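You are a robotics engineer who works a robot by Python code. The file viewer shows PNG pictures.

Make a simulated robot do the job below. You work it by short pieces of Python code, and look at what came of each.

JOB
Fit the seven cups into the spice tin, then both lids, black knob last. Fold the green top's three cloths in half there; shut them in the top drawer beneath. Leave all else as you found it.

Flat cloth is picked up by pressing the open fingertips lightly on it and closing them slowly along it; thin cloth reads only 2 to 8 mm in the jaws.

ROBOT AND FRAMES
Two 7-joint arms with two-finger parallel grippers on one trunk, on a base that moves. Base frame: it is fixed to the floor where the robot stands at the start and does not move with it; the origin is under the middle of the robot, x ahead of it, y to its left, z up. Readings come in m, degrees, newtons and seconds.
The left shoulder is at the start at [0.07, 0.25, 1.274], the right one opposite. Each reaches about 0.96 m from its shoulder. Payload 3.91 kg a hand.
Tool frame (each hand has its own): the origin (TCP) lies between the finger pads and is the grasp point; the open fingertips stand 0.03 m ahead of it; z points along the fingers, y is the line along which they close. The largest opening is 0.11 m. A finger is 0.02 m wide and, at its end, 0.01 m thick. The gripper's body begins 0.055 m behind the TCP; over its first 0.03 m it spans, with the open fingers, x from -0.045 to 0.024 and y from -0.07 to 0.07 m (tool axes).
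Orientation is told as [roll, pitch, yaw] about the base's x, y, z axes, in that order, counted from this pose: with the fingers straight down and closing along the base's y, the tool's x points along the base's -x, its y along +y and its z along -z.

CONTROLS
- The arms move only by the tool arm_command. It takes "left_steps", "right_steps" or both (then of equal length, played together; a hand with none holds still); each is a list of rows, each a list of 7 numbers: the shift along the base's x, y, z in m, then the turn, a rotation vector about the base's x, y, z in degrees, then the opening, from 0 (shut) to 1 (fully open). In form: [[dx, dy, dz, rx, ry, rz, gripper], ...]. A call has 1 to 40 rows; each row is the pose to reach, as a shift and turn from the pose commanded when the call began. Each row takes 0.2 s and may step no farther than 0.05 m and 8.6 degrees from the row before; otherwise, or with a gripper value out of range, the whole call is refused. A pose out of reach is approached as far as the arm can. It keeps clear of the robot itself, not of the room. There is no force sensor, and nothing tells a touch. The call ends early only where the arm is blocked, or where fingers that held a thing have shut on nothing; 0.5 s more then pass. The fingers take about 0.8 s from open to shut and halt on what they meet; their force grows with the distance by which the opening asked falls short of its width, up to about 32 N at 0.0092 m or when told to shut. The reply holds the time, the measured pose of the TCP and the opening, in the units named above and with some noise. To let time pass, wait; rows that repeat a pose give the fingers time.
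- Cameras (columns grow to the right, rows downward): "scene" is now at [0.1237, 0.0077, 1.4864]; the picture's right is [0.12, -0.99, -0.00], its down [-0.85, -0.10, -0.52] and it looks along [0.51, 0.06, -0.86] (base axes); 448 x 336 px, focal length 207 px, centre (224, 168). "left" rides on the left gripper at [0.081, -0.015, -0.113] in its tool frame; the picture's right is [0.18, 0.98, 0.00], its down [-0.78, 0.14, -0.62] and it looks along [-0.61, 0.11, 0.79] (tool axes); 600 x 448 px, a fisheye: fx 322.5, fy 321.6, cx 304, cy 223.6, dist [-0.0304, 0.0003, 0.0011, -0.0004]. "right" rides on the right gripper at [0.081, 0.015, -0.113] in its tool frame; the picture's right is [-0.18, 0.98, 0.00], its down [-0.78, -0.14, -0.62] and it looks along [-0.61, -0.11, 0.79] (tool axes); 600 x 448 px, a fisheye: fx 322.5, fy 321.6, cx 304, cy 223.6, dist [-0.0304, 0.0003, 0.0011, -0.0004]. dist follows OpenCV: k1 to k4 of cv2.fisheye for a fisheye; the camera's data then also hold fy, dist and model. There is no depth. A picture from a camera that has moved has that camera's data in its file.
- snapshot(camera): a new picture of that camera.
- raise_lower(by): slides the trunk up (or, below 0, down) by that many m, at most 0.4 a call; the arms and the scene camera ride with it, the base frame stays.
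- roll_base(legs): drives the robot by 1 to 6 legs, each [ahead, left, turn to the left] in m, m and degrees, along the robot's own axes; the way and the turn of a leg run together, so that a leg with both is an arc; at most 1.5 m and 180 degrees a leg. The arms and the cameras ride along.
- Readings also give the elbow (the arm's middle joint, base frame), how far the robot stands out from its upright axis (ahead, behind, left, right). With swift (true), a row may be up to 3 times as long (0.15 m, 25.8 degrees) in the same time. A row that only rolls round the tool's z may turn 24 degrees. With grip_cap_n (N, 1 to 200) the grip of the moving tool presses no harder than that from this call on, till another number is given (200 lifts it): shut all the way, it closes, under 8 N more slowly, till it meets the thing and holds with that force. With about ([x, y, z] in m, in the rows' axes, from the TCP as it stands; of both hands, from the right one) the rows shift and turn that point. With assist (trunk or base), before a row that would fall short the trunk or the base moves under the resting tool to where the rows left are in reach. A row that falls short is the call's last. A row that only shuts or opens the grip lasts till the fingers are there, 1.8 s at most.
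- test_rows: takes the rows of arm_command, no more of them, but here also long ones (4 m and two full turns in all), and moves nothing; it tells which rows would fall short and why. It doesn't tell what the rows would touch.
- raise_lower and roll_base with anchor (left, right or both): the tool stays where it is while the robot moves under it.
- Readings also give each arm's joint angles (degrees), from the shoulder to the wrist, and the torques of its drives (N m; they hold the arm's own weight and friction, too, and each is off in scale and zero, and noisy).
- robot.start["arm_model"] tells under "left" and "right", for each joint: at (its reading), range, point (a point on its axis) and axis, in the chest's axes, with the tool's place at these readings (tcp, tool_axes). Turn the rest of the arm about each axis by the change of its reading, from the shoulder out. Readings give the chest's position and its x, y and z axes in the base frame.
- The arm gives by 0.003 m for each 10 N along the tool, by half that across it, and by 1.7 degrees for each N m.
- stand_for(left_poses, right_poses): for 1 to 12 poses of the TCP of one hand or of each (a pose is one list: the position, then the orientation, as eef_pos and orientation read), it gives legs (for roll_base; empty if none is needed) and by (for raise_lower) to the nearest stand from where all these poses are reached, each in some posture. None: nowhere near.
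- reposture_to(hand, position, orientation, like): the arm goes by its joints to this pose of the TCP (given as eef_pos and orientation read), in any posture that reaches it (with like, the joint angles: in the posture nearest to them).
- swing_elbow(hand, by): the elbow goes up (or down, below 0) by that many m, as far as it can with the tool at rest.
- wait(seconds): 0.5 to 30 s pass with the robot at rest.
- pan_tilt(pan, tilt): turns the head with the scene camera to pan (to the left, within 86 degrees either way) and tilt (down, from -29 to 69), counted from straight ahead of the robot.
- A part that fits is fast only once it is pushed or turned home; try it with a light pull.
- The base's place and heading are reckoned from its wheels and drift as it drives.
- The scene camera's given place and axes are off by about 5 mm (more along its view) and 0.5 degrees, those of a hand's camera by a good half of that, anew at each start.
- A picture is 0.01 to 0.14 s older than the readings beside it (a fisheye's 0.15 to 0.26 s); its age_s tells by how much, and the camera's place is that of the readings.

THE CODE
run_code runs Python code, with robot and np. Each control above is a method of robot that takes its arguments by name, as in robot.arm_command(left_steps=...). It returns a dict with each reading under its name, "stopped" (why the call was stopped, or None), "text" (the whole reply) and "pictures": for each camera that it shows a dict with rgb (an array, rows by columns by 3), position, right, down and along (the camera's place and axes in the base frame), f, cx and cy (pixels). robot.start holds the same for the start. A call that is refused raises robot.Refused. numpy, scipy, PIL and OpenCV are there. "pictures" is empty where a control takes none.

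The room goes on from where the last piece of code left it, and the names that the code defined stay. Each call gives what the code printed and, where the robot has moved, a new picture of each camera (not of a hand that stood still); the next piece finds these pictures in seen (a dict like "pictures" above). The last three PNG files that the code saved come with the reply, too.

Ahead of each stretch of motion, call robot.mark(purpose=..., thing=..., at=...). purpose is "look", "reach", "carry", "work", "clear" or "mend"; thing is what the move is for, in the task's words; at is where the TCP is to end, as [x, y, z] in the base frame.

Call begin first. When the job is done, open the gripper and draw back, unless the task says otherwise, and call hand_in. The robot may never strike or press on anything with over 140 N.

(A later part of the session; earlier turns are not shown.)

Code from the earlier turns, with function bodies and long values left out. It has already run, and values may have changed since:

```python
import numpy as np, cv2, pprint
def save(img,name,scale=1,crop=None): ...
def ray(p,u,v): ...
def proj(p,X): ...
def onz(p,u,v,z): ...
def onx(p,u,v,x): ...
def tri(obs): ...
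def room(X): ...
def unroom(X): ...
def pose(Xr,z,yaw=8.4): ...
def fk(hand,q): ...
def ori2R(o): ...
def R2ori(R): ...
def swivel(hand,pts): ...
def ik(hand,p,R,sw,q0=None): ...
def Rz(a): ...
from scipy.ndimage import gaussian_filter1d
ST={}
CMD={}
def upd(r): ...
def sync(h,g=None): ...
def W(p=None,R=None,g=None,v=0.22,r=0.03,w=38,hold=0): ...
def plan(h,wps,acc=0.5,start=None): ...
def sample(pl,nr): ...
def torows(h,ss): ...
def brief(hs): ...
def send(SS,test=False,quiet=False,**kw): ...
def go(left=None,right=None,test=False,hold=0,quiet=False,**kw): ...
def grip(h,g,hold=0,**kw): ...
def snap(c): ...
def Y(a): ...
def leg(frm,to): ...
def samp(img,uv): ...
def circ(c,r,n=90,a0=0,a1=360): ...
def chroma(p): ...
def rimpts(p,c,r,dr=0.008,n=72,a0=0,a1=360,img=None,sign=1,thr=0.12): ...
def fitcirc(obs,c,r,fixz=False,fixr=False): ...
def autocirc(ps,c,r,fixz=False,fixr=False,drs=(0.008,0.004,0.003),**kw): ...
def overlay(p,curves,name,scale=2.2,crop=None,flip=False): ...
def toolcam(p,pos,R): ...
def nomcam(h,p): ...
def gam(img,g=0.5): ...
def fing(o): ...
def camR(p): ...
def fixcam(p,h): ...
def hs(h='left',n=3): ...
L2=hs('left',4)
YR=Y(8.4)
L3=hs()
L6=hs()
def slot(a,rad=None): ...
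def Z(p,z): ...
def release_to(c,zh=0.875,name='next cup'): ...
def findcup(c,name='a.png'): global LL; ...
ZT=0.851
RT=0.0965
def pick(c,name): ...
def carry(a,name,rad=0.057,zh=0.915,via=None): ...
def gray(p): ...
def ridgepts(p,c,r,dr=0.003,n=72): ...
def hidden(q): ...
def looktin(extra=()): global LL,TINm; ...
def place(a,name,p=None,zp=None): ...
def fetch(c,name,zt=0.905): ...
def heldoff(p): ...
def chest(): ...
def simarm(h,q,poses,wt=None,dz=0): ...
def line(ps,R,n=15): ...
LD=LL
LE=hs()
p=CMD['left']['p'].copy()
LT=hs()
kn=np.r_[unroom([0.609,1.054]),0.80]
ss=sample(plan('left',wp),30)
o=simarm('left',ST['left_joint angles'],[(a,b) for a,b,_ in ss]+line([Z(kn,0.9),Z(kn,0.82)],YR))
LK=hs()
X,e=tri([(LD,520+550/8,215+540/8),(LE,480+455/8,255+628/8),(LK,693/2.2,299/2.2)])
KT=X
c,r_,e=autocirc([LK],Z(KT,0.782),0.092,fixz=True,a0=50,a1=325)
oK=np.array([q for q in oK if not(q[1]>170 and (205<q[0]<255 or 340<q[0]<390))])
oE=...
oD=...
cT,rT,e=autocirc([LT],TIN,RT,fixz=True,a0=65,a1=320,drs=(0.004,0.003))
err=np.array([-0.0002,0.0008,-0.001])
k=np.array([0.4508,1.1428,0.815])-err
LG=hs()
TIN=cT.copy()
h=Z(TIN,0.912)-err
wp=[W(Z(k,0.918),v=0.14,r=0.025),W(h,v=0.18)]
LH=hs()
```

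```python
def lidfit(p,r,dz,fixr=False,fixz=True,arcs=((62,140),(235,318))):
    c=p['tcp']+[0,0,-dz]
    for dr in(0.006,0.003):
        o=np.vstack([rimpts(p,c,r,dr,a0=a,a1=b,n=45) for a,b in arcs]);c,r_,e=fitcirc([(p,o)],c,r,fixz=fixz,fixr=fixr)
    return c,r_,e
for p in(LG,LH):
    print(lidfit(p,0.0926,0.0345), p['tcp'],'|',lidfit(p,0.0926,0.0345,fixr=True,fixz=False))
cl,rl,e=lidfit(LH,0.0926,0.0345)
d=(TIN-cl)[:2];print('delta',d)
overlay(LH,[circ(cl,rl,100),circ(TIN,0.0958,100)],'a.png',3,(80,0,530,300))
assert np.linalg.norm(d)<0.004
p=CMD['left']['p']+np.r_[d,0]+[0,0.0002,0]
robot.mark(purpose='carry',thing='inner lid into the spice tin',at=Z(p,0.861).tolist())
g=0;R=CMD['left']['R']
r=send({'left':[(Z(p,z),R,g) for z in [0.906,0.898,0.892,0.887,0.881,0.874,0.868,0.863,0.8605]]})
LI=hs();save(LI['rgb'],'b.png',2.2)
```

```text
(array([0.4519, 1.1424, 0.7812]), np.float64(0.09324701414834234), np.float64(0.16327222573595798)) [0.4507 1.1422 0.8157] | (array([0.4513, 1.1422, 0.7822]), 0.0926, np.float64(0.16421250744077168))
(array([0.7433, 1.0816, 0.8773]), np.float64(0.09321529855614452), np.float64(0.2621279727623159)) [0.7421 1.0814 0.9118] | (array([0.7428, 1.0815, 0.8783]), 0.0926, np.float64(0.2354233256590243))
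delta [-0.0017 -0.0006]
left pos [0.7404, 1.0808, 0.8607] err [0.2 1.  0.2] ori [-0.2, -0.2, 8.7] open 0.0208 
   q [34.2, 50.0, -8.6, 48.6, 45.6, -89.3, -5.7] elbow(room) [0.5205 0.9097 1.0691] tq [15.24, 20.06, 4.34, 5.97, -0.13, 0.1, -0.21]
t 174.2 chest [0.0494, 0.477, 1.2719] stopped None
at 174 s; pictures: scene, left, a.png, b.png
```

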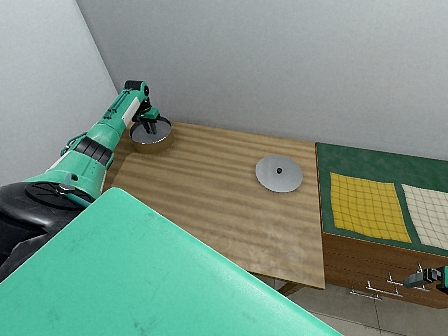

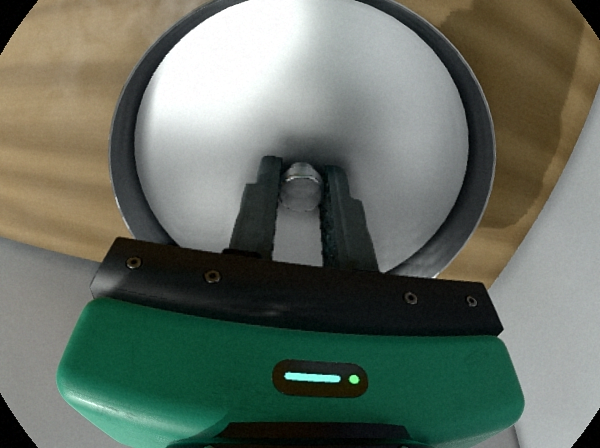

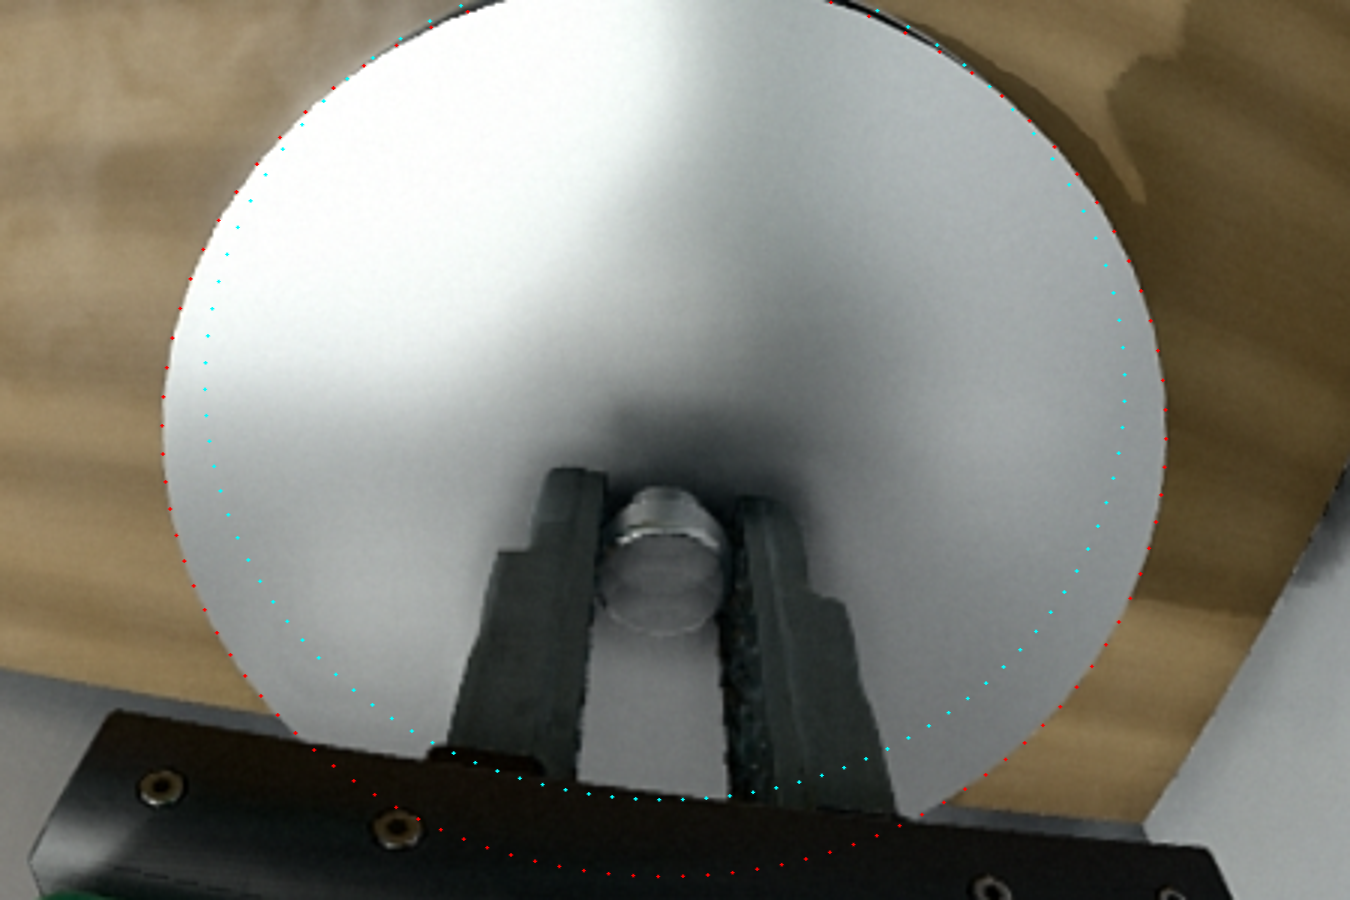

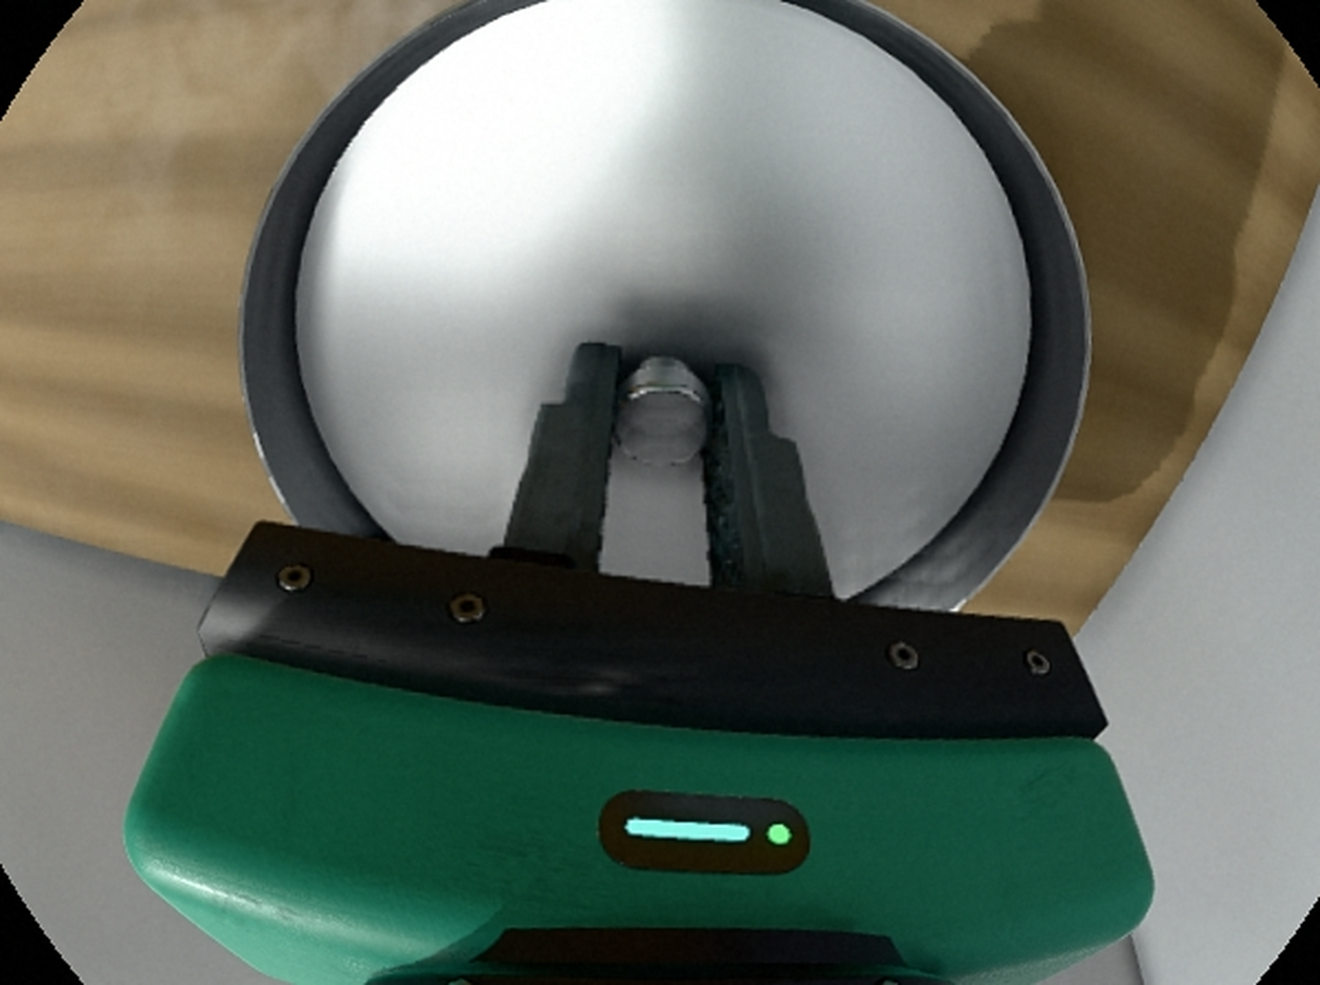

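```python
p=CMD['left']['p'].copy();R=CMD['left']['R']
robot.mark(purpose='work',thing='seat the inner lid on the cups',at=Z(p,0.858).tolist())
r=send({'left':[(Z(p,0.858),R,0)]})
assert ST['left_eef_pos'][2]>0.8585
robot.mark(purpose='clear',thing='inner lid',at=Z(p,0.915).tolist())
grip('left',0.04,quiet=True)
go(left=[W(Z(p,0.915),v=0.14)],quiet=True)
LT2=hs();save(LT2['rgb'],'a.png',2)
cT,rT,e=autocirc([LT2],TIN,RT,fixz=True,a0=65,a1=320,drs=(0.004,0.003));print('tin',cT,rT,e,LT2['tcp'])
ko=np.array([0.750,0.470,0.905])
robot.mark(purpose='reach',thing='outer lid with the black knob',at=ko.tolist())
wp=[W(ko,g=0.045)]
t=go(left=wp+[W(Z(ko,0.82))],test=True);assert 'every row' in t['text']
go(left=wp)
LO=hs();save(LO['rgb'],'b.png',2.2)
```

```text
left pos [0.7404, 1.0808, 0.8606] err [0.2 1.  2.6] ori [-0.2, -0.2, 8.7] open 0.0208 
   q [34.4, 50.0, -8.7, 48.3, 45.5, -89.2, -5.9] elbow(room) [0.5214 0.9087 1.069 ] tq [14.17, 17.03, 2.75, 4.04, -0.4, 0.31, -0.2]
t 174.6 chest [0.0486, 0.4764, 1.2721] stopped None
tin [0.7441 1.0846 0.851 ] 0.09946174953529131 0.31144120824698396 [0.74   1.0814 0.9138]
test 18 rows: every row is in reach
left pos [0.7501, 0.4718, 0.9032] err [ 0.1  1.8 -1.8] ori [0.0, 0.0, 8.3] open 0.0458 
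   q [45.1, 7.1, -30.6, 70.3, 27.1, -107.0, 46.7] elbow(room) [0.5557 0.6144 1.003 ] tq [24.21, 0.6, 4.47, 8.15, -0.18, 0.41, -0.31]
t 180.9 chest [0.0496, 0.475, 1.2719] stopped None
at 181 s; pictures: scene, left, a.png, b.png
```

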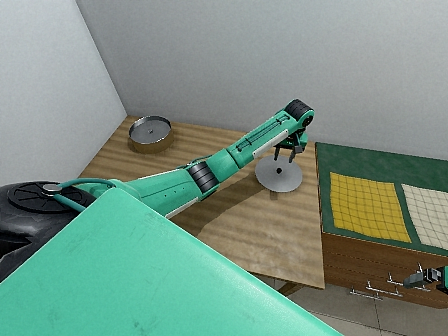

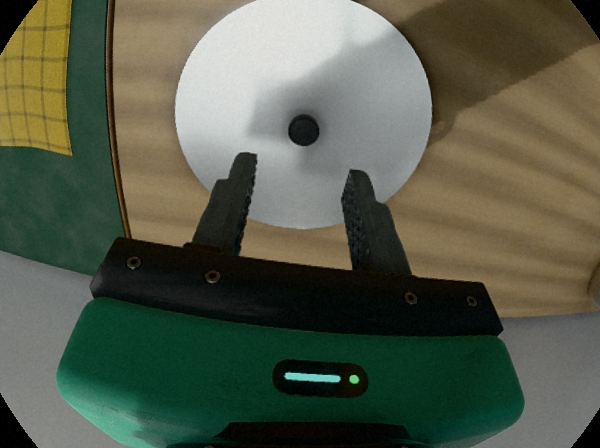

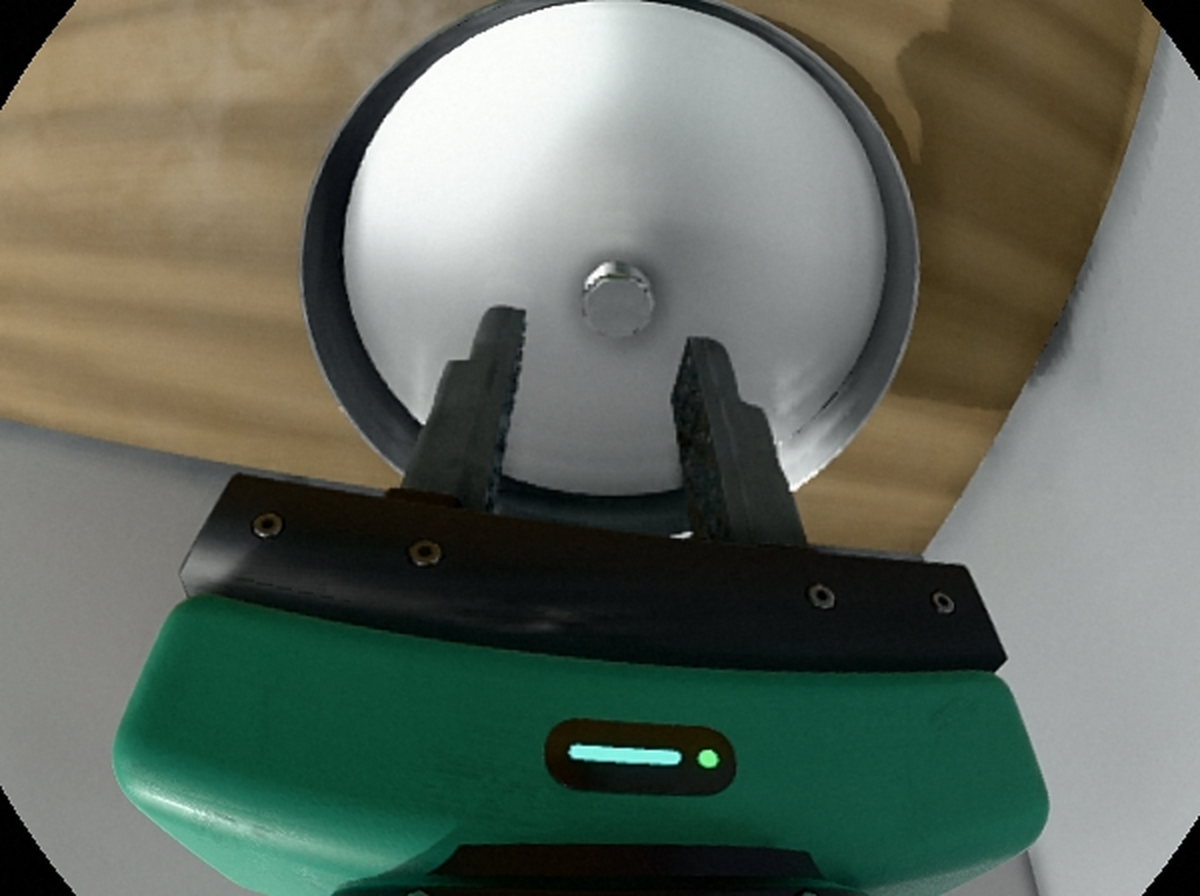

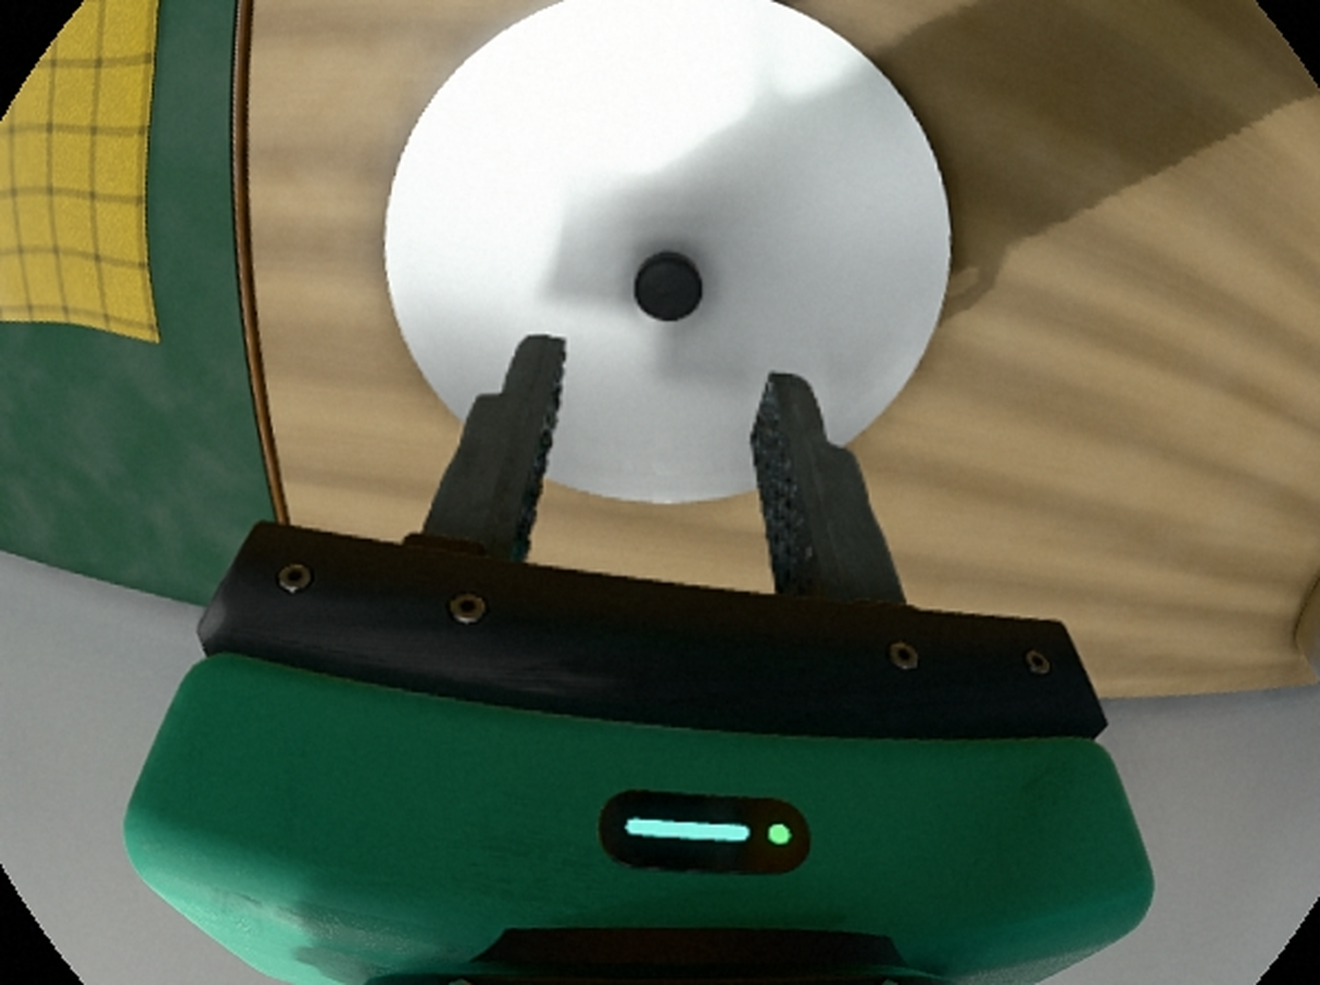

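```python
print(LT2['age_s'],LT2['position'],LT['position'],LT['along'],LT2['along'])
o=np.array([q for q in rimpts(LT2,cT,rT,0.004,n=120) if not hidden(q)])
print(fitcirc([(LT2,o)],cT,RT,fixz=True),fitcirc([(LT2,o)],cT,0.0962,fixr=True))
overlay(LT2,[circ(TIN,0.0962,100),circ(Z(TIN,0.8265),0.0926,100)],'a.png',3,(80,0,530,300))
overlay(LI,[circ(TIN,0.0962,100),circ(Z(TIN,0.8265),0.0926,100)],'b.png',3,(80,0,530,300))
o=np.array([q for q in rimpts(LI,TIN,RT,0.004,n=120) if not hidden(q)]);print('LI',fitcirc([(LI,o)],TIN,RT,fixz=True))
cO,rO,e=autocirc([LO],[0.75,0.472,0.79],0.1,fixz=True,a0=50,a1=325,drs=(0.008,0.004,0.003));print('outer',cO,rO,e)
c,r_,e=autocirc([L2],Z(ko,0.79),0.1,fixz=True,a0=80,a1=290,drs=(0.008,0.004,0.003));print('outer L2',c,r_,e)
c,r_,e=autocirc([L2,L3],c,r_,a0=80,a1=230,drs=(0.004,0.003));print('outer L2 L3',c,r_,e)
save(L3['rgb'],'c.png',7,(0,130,130,300))
```

```text
0.221 [0.6619 1.0566 1.0259] [0.6661 1.0567 1.0267] [ 0.5833  0.19   -0.7898] [ 0.5841  0.1972 -0.7874]
(array([0.7443, 1.0846, 0.851 ]), np.float64(0.09954296234084993), np.float64(0.3387468413517205)) (array([0.7416, 1.0837, 0.8569]), 0.0962, np.float64(0.33874739786262265))
LI (array([0.7407, 1.0815, 0.851 ]), np.float64(0.09599387585862976), np.float64(0.23501942353927813))
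outer [0.7504 0.4736 0.79  ] 0.09904842113899326 0.20894605813019632
outer L2 [0.7524 0.4709 0.79  ] 0.10005795621446602 0.2360595299514529
outer L2 L3 [0.7463 0.474  0.7956] 0.09735011765626492 0.17665161788604783
at 181 s; pictures: a.png, b.png, c.png
```

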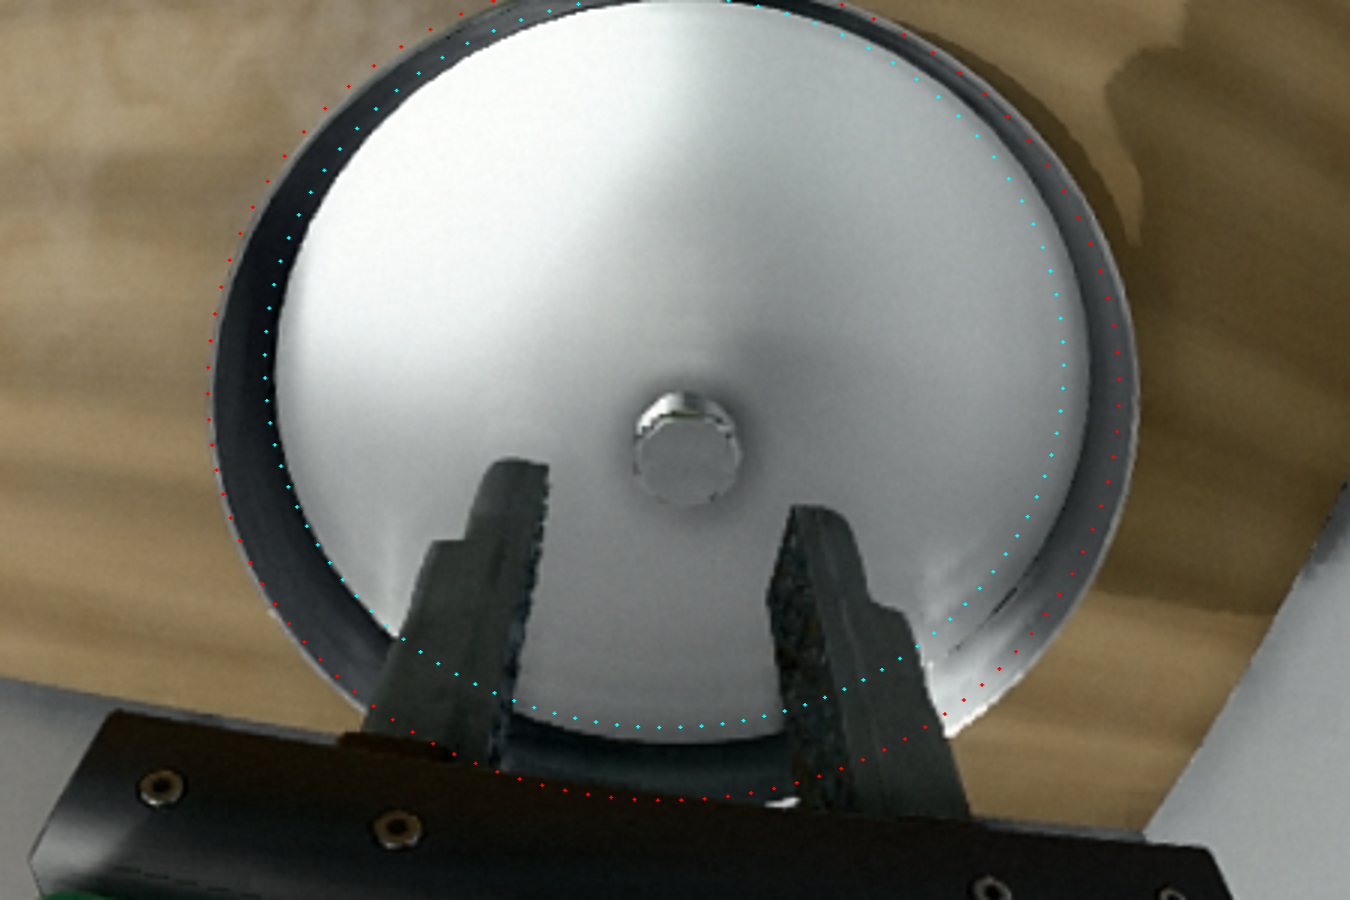

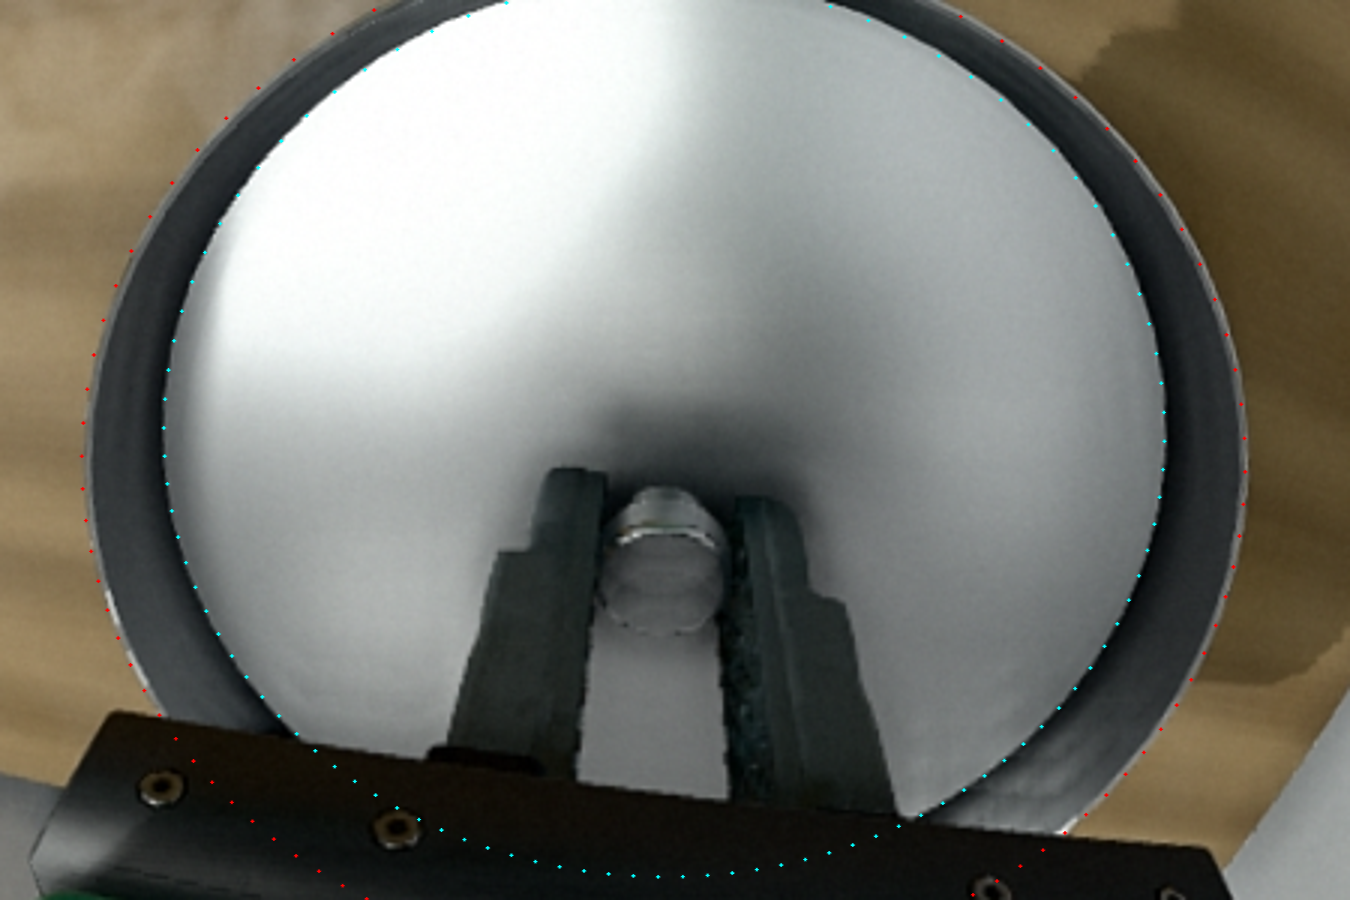

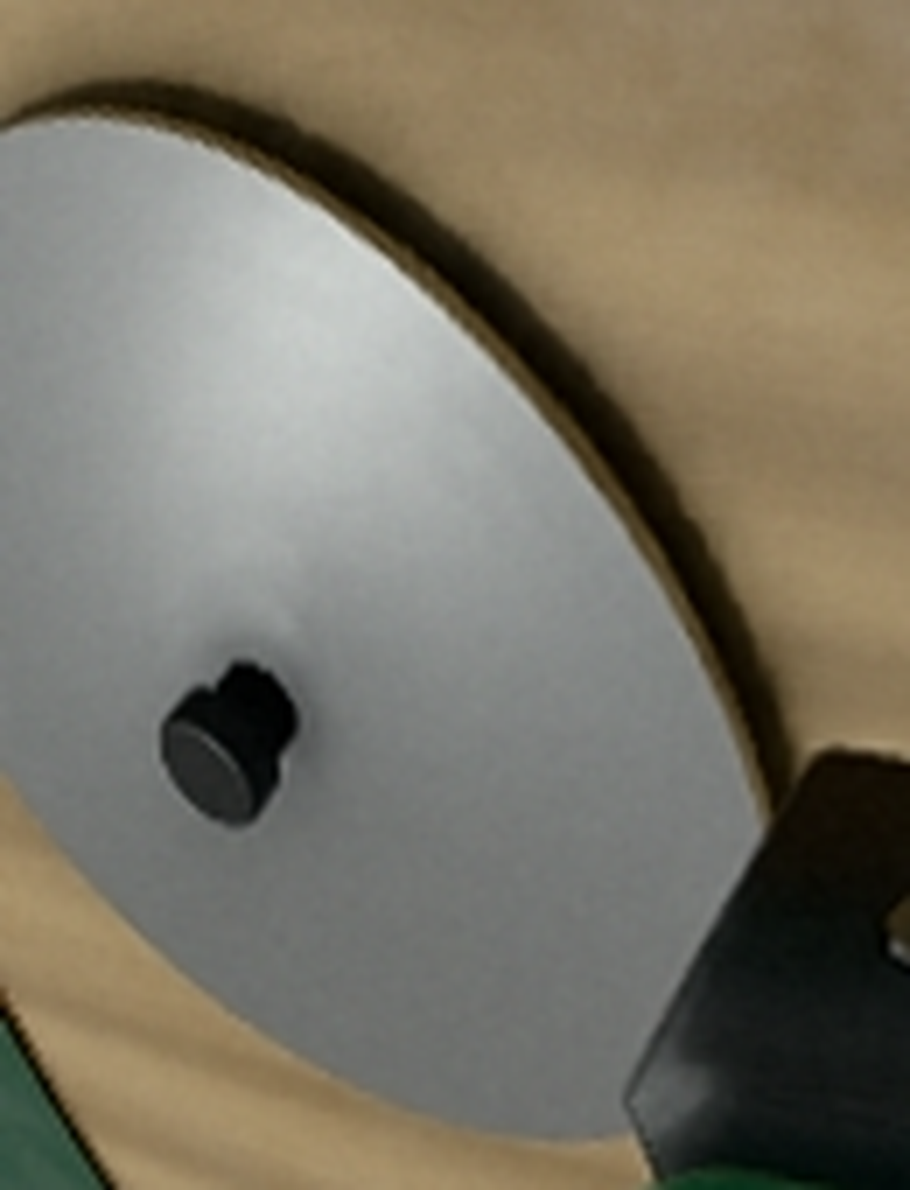

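```python
def edgepts(p,A,B,z,n=25,dr=0.012,sign=1,img=None):
    img=chroma(p) if img is None else img;A=np.array(A);B=np.array(B);d=(B-A)/np.linalg.norm(B-A);nrm=np.array([-d[1],d[0]]);out=[]
    rr=np.linspace(-dr,dr,97)
    for t in np.linspace(0,1,n):
        X=np.c_[(A+(B-A)*t)+rr[:,None]*nrm,np.full(97,z)];uv=proj(p,X)
        if uv.min()<1 or uv[:,0].max()>598 or uv[:,1].max()>446 or hidden(uv[48]): continue
        pl=np.linalg.norm(uv[-1]-uv[0])/96;g=gaussian_filter1d(samp(img,uv)*sign,0.8/pl,order=1);out.append(X[np.argmax(g[4:-4])+4])
    return np.array(out)
LT2b=dict(LT2);LT2b['position']=LT2['position']-[0,0,0.0055]
for n,p in dict(LT=LT,LH=LH,LI=LI,LT2=LT2,LT2b=LT2b).items():
    e1=np.array([room(x) for x in edgepts(p,unroom([0.8,1.185]),unroom([1.0,1.185]),0.78,sign=-1)])
    e2=np.array([room(x) for x in edgepts(p,unroom([1.04,0.70]),unroom([1.04,0.85]),0.78)])
    print(n,np.median(e1[:,1]),np.median(e2[:,0]))
LO=hs()
cO,rO,e=autocirc([LO],Z(cO,0.793),0.098,fixz=True,a0=50,a1=325,drs=(0.004,0.003));print('outer',cO,rO,e)
print('knob top',tri([(L3,205/7,130+778/7),(L2,281/2.2,502/2.2),(LO,668/2.2,290/2.2)]))
for z in(0.806,0.809,0.812): print(z,onz(LO,668/2.2,290/2.2,z))
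save(LO['rgb'],'a.png',12,(275,100,335,160))
```

```text
LT 1.1854999999999998 1.0445
LH 1.186 1.046
LI 1.1857499999999999 1.0457500000000002
LT2 1.19125 1.05
LT2b 1.186 1.0452500000000002
outer [0.7493 0.4732 0.793 ] 0.0977324190004264 0.20264586708081533
knob top (array([0.7479, 0.4729, 0.8119]), [array([ 0.1, -1.4]), array([-0.2,  1.3]), array([ 0.2, -0.3])])
0.806 [0.7503 0.4736 0.806 ]
0.809 [0.7491 0.4732 0.809 ]
0.812 [0.748  0.4729 0.812 ]
at 181 s; pictures: a.png
```

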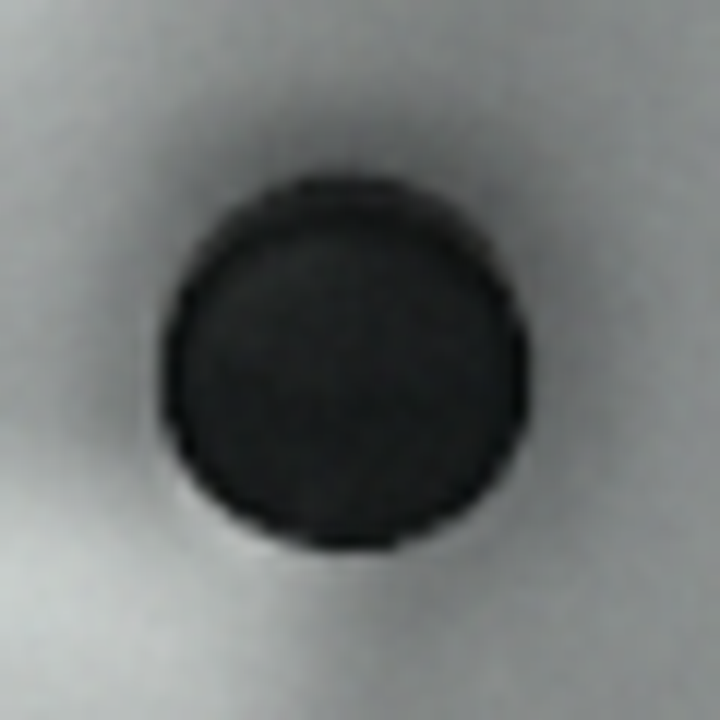

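```python
err=np.array([0.0001,0.0015,-0.0012])
k=np.array([0.7491,0.4731,0.8245])-err
robot.mark(purpose='reach',thing='outer lid with the black knob',at=k.tolist())
go(left=[W(Z(k,0.86),v=0.14,r=0.01,g=0.04),W(k,v=0.09,g=0.036)])
grip('left',0.0,hold=1,grip_cap_n=200)
LG2=hs()
assert 0.012<ST['left_opening']<0.026
TIN=np.array([0.7417,1.0837,ZT])
h=Z(TIN+np.r_[unroom([0,-0.125]),0],0.925)
robot.mark(purpose='carry',thing='outer lid to the spice tin',at=h.tolist())
go(left=[W(Z(k,0.915),v=0.14,r=0.04),W(h,v=0.2)],hold=1)
LH2=hs()
c=TIN.copy()
for dr in(0.005,0.003):
    o=rimpts(LH2,c,RT,dr,a0=40,a1=165,n=60);o=np.array([q for q in o if not hidden(q)]);c,r_,e=fitcirc([(LH2,o)],c,0.0962,fixz=True,fixr=True)
print('tin',c,e,len(o),fitcirc([(LH2,o)],c,0.0962,fixz=True))
for p in(LG2,LH2):
    cc=lidfit(p,0.0978,0.032,arcs=((62,140),(235,318)) if p is LG2 else ((235,318),(62,75)));print(cc,room(cc[0]-p['tcp']))
overlay(LH2,[circ(c,0.0962,100),circ(cc[0],cc[1],100)],'a.png',2.2);save(LG2['rgb'],'b.png',2)
```

```text
left pos [0.7486, 0.473, 0.8246] err [-0.4  1.4 -1.1] ori [-0.3, 0.1, 8.3] open 0.0358 
   q [41.7, 6.3, -31.6, 63.3, 25.2, -97.3, 44.5] elbow(room) [0.5375 0.6151 0.9861] tq [23.55, 1.19, 3.13, 8.75, -0.24, 0.13, -0.16]
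t 182.2 chest [0.0496, 0.4749, 1.2719] stopped None
left pos [0.749, 0.473, 0.8246] err [ 0.   1.4 -1.1] ori [-0.2, 0.1, 8.3] open 0.0208 
   q [41.8, 6.2, -31.7, 63.1, 25.2, -97.3, 44.5] elbow(room) [0.5385 0.614  0.9859] tq [24.12, 0.42, 3.82, 8.45, -0.19, 0.22, -0.27]
t 183.3 chest [0.0496, 0.475, 1.2719] stopped None
left pos [0.7596, 0.9604, 0.9235] err [-0.4  0.4 -1.5] ori [0.1, -0.1, 8.7] open 0.0208 
   q [34.6, 46.6, -10.2, 67.6, 44.6, -101.5, 10.4] elbow(room) [0.5257 0.8897 1.0551] tq [19.29, 17.36, 6.22, 6.74, -0.21, 0.29, -0.13]
t 188.0 chest [0.0498, 0.4769, 1.2715] stopped None
tin [0.7412 1.0805 0.851 ] 0.10671117439250326 60 (array([0.7412, 1.0805, 0.851 ]), np.float64(0.09620326999125861), np.float64(0.10606980388703918))
(array([0.75  , 0.4727, 0.7926]), np.float64(0.09775658492133403), np.float64(0.3106502124655188)) [ 0.0009 -0.0004 -0.032 ]
Traceback (most recent call last):
  File "code41", line 19, in <module>
    cc=lidfit(p,0.0978,0.032,arcs=((62,140),(235,318)) if p is LG2 else ((235,318),(62,75)));print(cc,room(cc[0]-p['tcp']))
  File "code37", line 5, in lidfit
    o=np.vstack([rimpts(p,c,r,dr,a0=a,a1=b,n=45) for a,b in arcs]);c,r_,e=fitcirc([(p,o)],c,r,fixz=fixz,fixr=fixr)
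ValueError: all the input array dimensions except for the concatenation axis must match exactly, but along dimension 1, the array at index 0 has size 2 and the array at index 1 has size 0
at 188 s; pictures: scene, left
```

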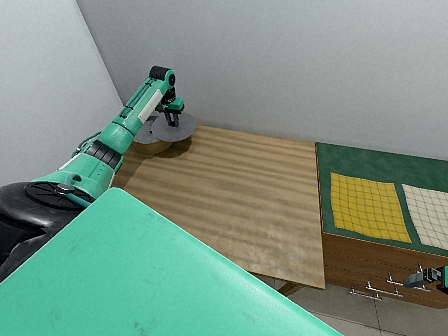

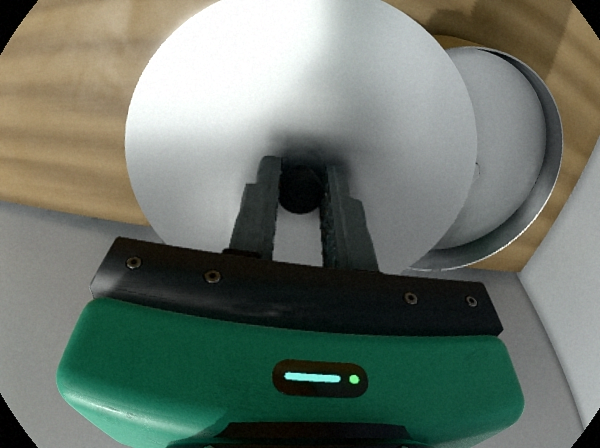

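```python
LH2=hs()
for n,p in dict(LT=LT,L6=L6,LH2=LH2).items():
    e1=np.array([room(x) for x in edgepts(p,unroom([0.8,1.185]),unroom([1.0,1.185]),0.78,sign=-1)])
    e2=np.array([room(x) for x in edgepts(p,unroom([1.04,0.60]),unroom([1.04,0.75]),0.78)])
    print(n,np.median(e1[:,1]),np.median(e2[:,0]),len(e1))
o=rimpts(LH2,c,RT,0.003,a0=5,a1=178,n=80);o=np.array([q for q in o if not hidden(q)])
print(len(o),fitcirc([(LH2,o)],c,0.0962,fixz=True),fitcirc([(LH2,o)],c,0.0962,fixr=True))
o2=rimpts(LH2,LH2['tcp']-[0,0,0.032],0.0978,0.004,a0=150,a1=320,n=80);cl,rl,e=fitcirc([(LH2,o2)],LH2['tcp']-[0,0,0.032],0.0978,fixz=True);print('lid',cl,rl,e,room(cl-LH2['tcp']))
overlay(LH2,[circ(c,0.0962,100),circ([0.7417,1.0837,ZT],0.0962,100),circ(cl,rl,100),circ(Z(c,0.8265),0.0926,60)],'a.png',4.5,(340,10,600,300))
```

```text
LT 1.1854999999999998 1.04475 25
L6 1.1865 1.04575 25
LH2 1.18275 1.04325 20
65 (array([0.7412, 1.0804, 0.851 ]), np.float64(0.09626050176789029), np.float64(0.10937215777613651)) (array([0.7412, 1.0803, 0.8511]), 0.0962, np.float64(0.1093686130588319))
lid [0.7615 0.9608 0.8915] 0.09815339562260286 0.10844859159511933 [ 0.0019  0.0001 -0.032 ]
at 188 s; pictures: a.png
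```

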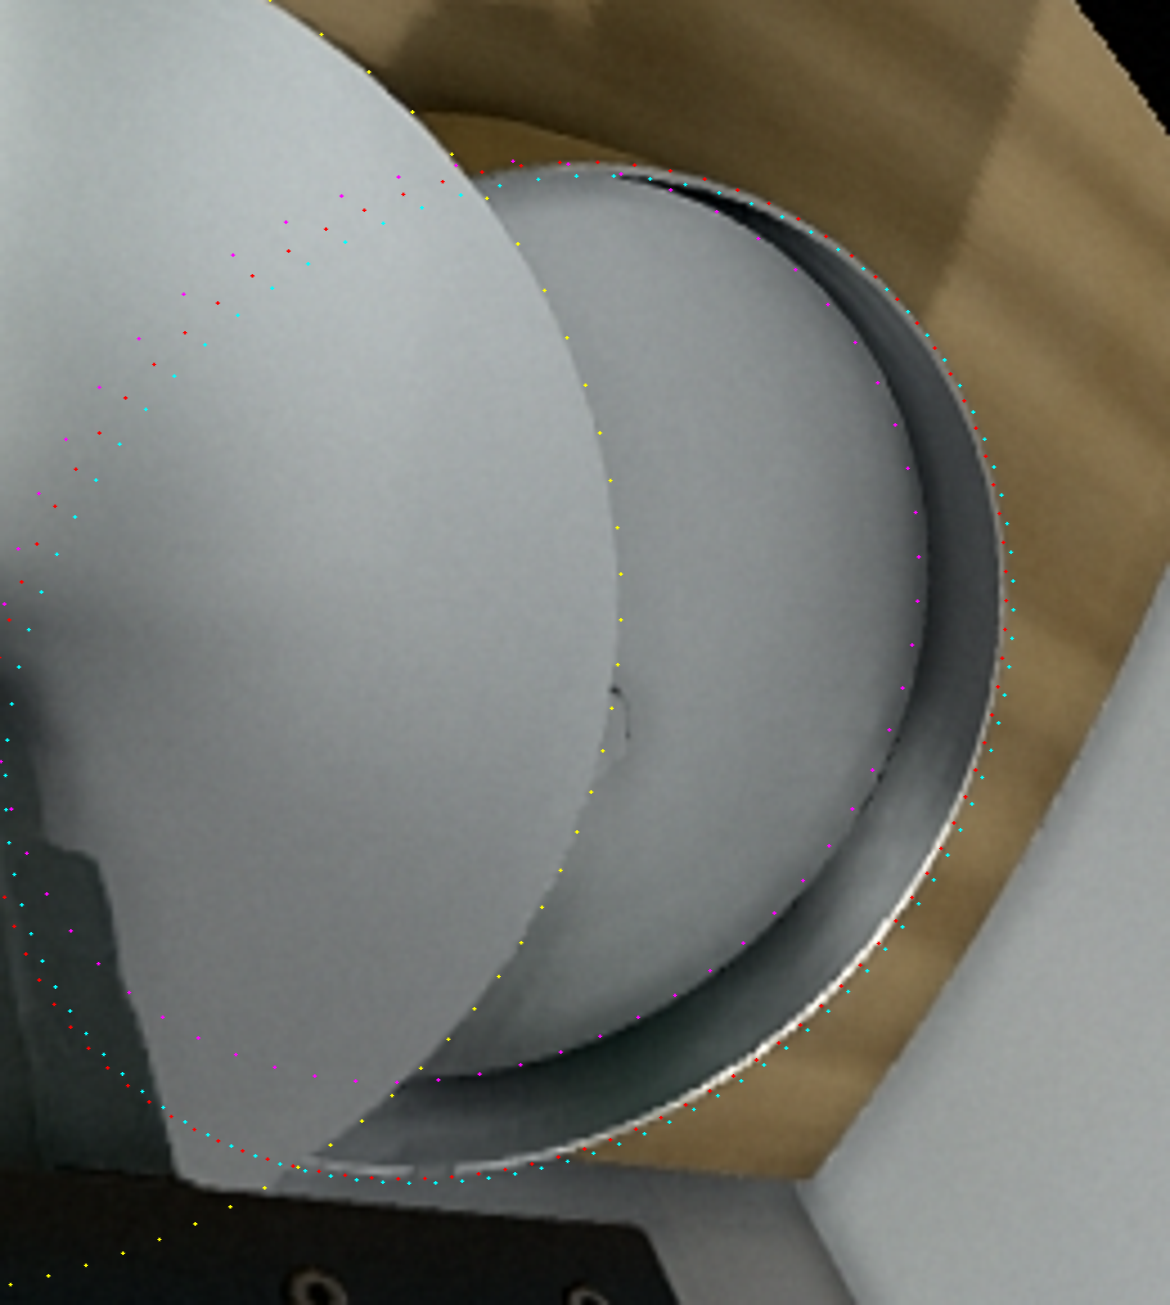

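```python
TIN=np.array([0.7415,1.083,ZT])
h=Z(TIN+np.r_[unroom([0,-0.04]),0],0.909)
robot.mark(purpose='carry',thing='outer lid to the spice tin',at=h.tolist())
go(left=[W(h,v=0.15)],hold=1)
```

```text
left pos [0.7473, 1.0447, 0.908] err [-0.   1.3 -1. ] ori [0.1, -0.1, 8.7] open 0.0208 
   q [34.0, 50.7, -8.3, 58.4, 46.1, -96.4, 0.8] elbow(room) [0.519  0.9129 1.0707] tq [18.41, 19.15, 5.6, 6.31, -0.27, 0.22, -0.3]
t 189.4 chest [0.0497, 0.4772, 1.2715] stopped None
at 189 s; pictures: scene, left
```

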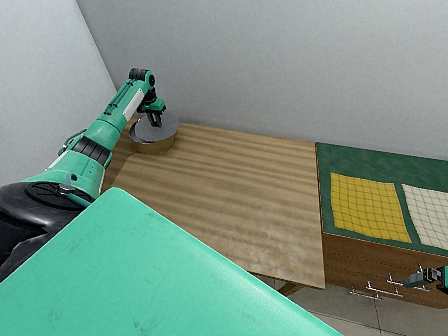

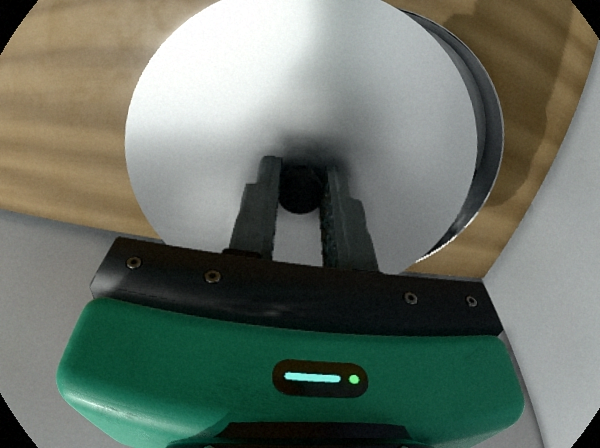

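```python
LH3=hs()
c=TIN.copy()
for dr in(0.004,0.0025):
    o=rimpts(LH3,c,RT,dr,a0=35,a1=160,n=70);o=np.array([q for q in o if not hidden(q)]);c,r_,e=fitcirc([(LH3,o)],c,0.0962,fixz=True,fixr=True)
print('tin',c,e,len(o),fitcirc([(LH3,o)],c,0.0962,fixz=True))
e1=np.array([room(x) for x in edgepts(LH3,unroom([0.8,1.185]),unroom([1.0,1.185]),0.78,sign=-1)])
e2=np.array([room(x) for x in edgepts(LH3,unroom([1.04,0.60]),unroom([1.04,0.75]),0.78)]);print(np.median(e1[:,1]),np.median(e2[:,0]))
# lid outline from the picture at the table (same grip), moved into this picture
oL=np.vstack([rimpts(LG2,[0.75,0.4727,0.7926],0.0978,0.003,a0=a,a1=b,n=45) for a,b in((62,140),(235,318))])
cl,rl,e=fitcirc([(LH3,oL)],LH3['tcp']-[0,0,0.032],0.0978,fixz=True);print('lid',cl,rl,e,room(cl-LH3['tcp']))
overlay(LH3,[circ(c,0.0962,100),circ(cl,rl,100)],'a.png',3,(100,0,550,300))
```

```text
tin [0.7417 1.0836 0.851 ] 0.2340947794140866 64 (array([0.7421, 1.0824, 0.851 ]), np.float64(0.0973712428652521), np.float64(0.10387786163892371))
1.186 1.0455
lid [0.7488 1.045  0.876 ] 0.0979676238761282 0.22640950604583493 [ 0.0015  0.0001 -0.032 ]
at 189 s; pictures: a.png
```

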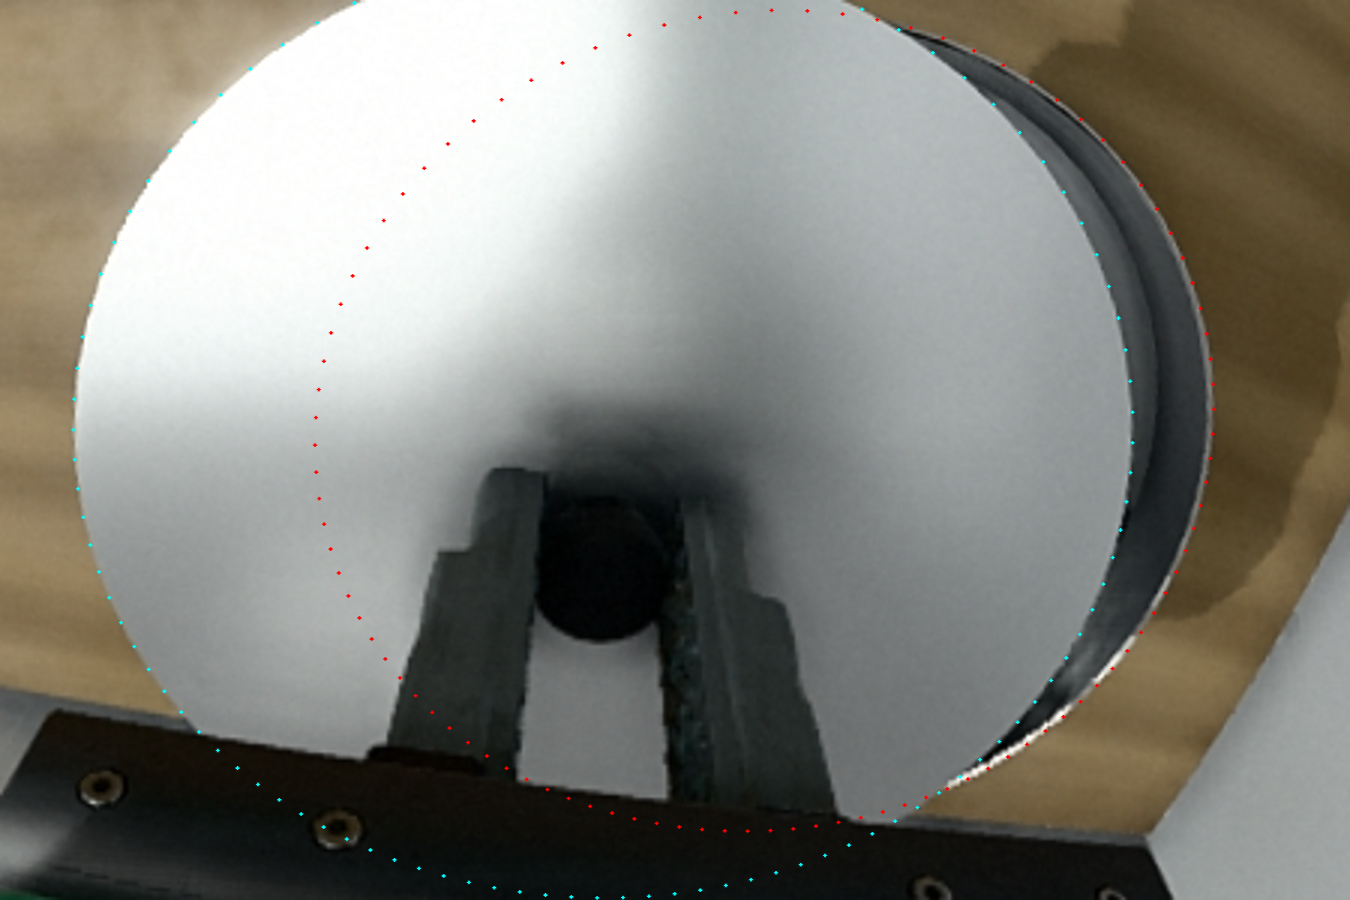

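```python
TIN=np.array([0.7418,1.0833,ZT])
d=(TIN-cl)[:2];p=CMD['left']['p']+np.r_[d,0];R=CMD['left']['R'];p0=CMD['left']['p'].copy()
robot.mark(purpose='carry',thing='outer lid onto the spice tin',at=Z(p,0.888).tolist())
ss=[(Z(p0+t*(p-p0),z),R,0) for t,z in[(0.3,0.909),(0.7,0.908),(0.95,0.906),(1,0.903),(1,0.899),(1,0.895),(1,0.891),(1,0.888)]]
r=send({'left':ss})
LS=hs();overlay(LS,[circ(LS['tcp']-[0,0,0.032]+np.r_[unroom([0.0015,0]),0],0.098,100)],'a.png',2.2)
```

```text
left pos [0.7404, 1.0827, 0.8877] err [ 0.   0.9 -0.3] ori [0.0, -0.1, 8.7] open 0.0208 
   q [34.5, 51.5, -8.1, 51.5, 46.0, -92.4, -4.7] elbow(room) [0.5195 0.9169 1.076 ] tq [17.03, 18.88, 4.5, 6.12, -0.34, 0.32, -0.31]
t 191.4 chest [0.0493, 0.4771, 1.2716] stopped None
at 191 s; pictures: scene, left, a.png
```

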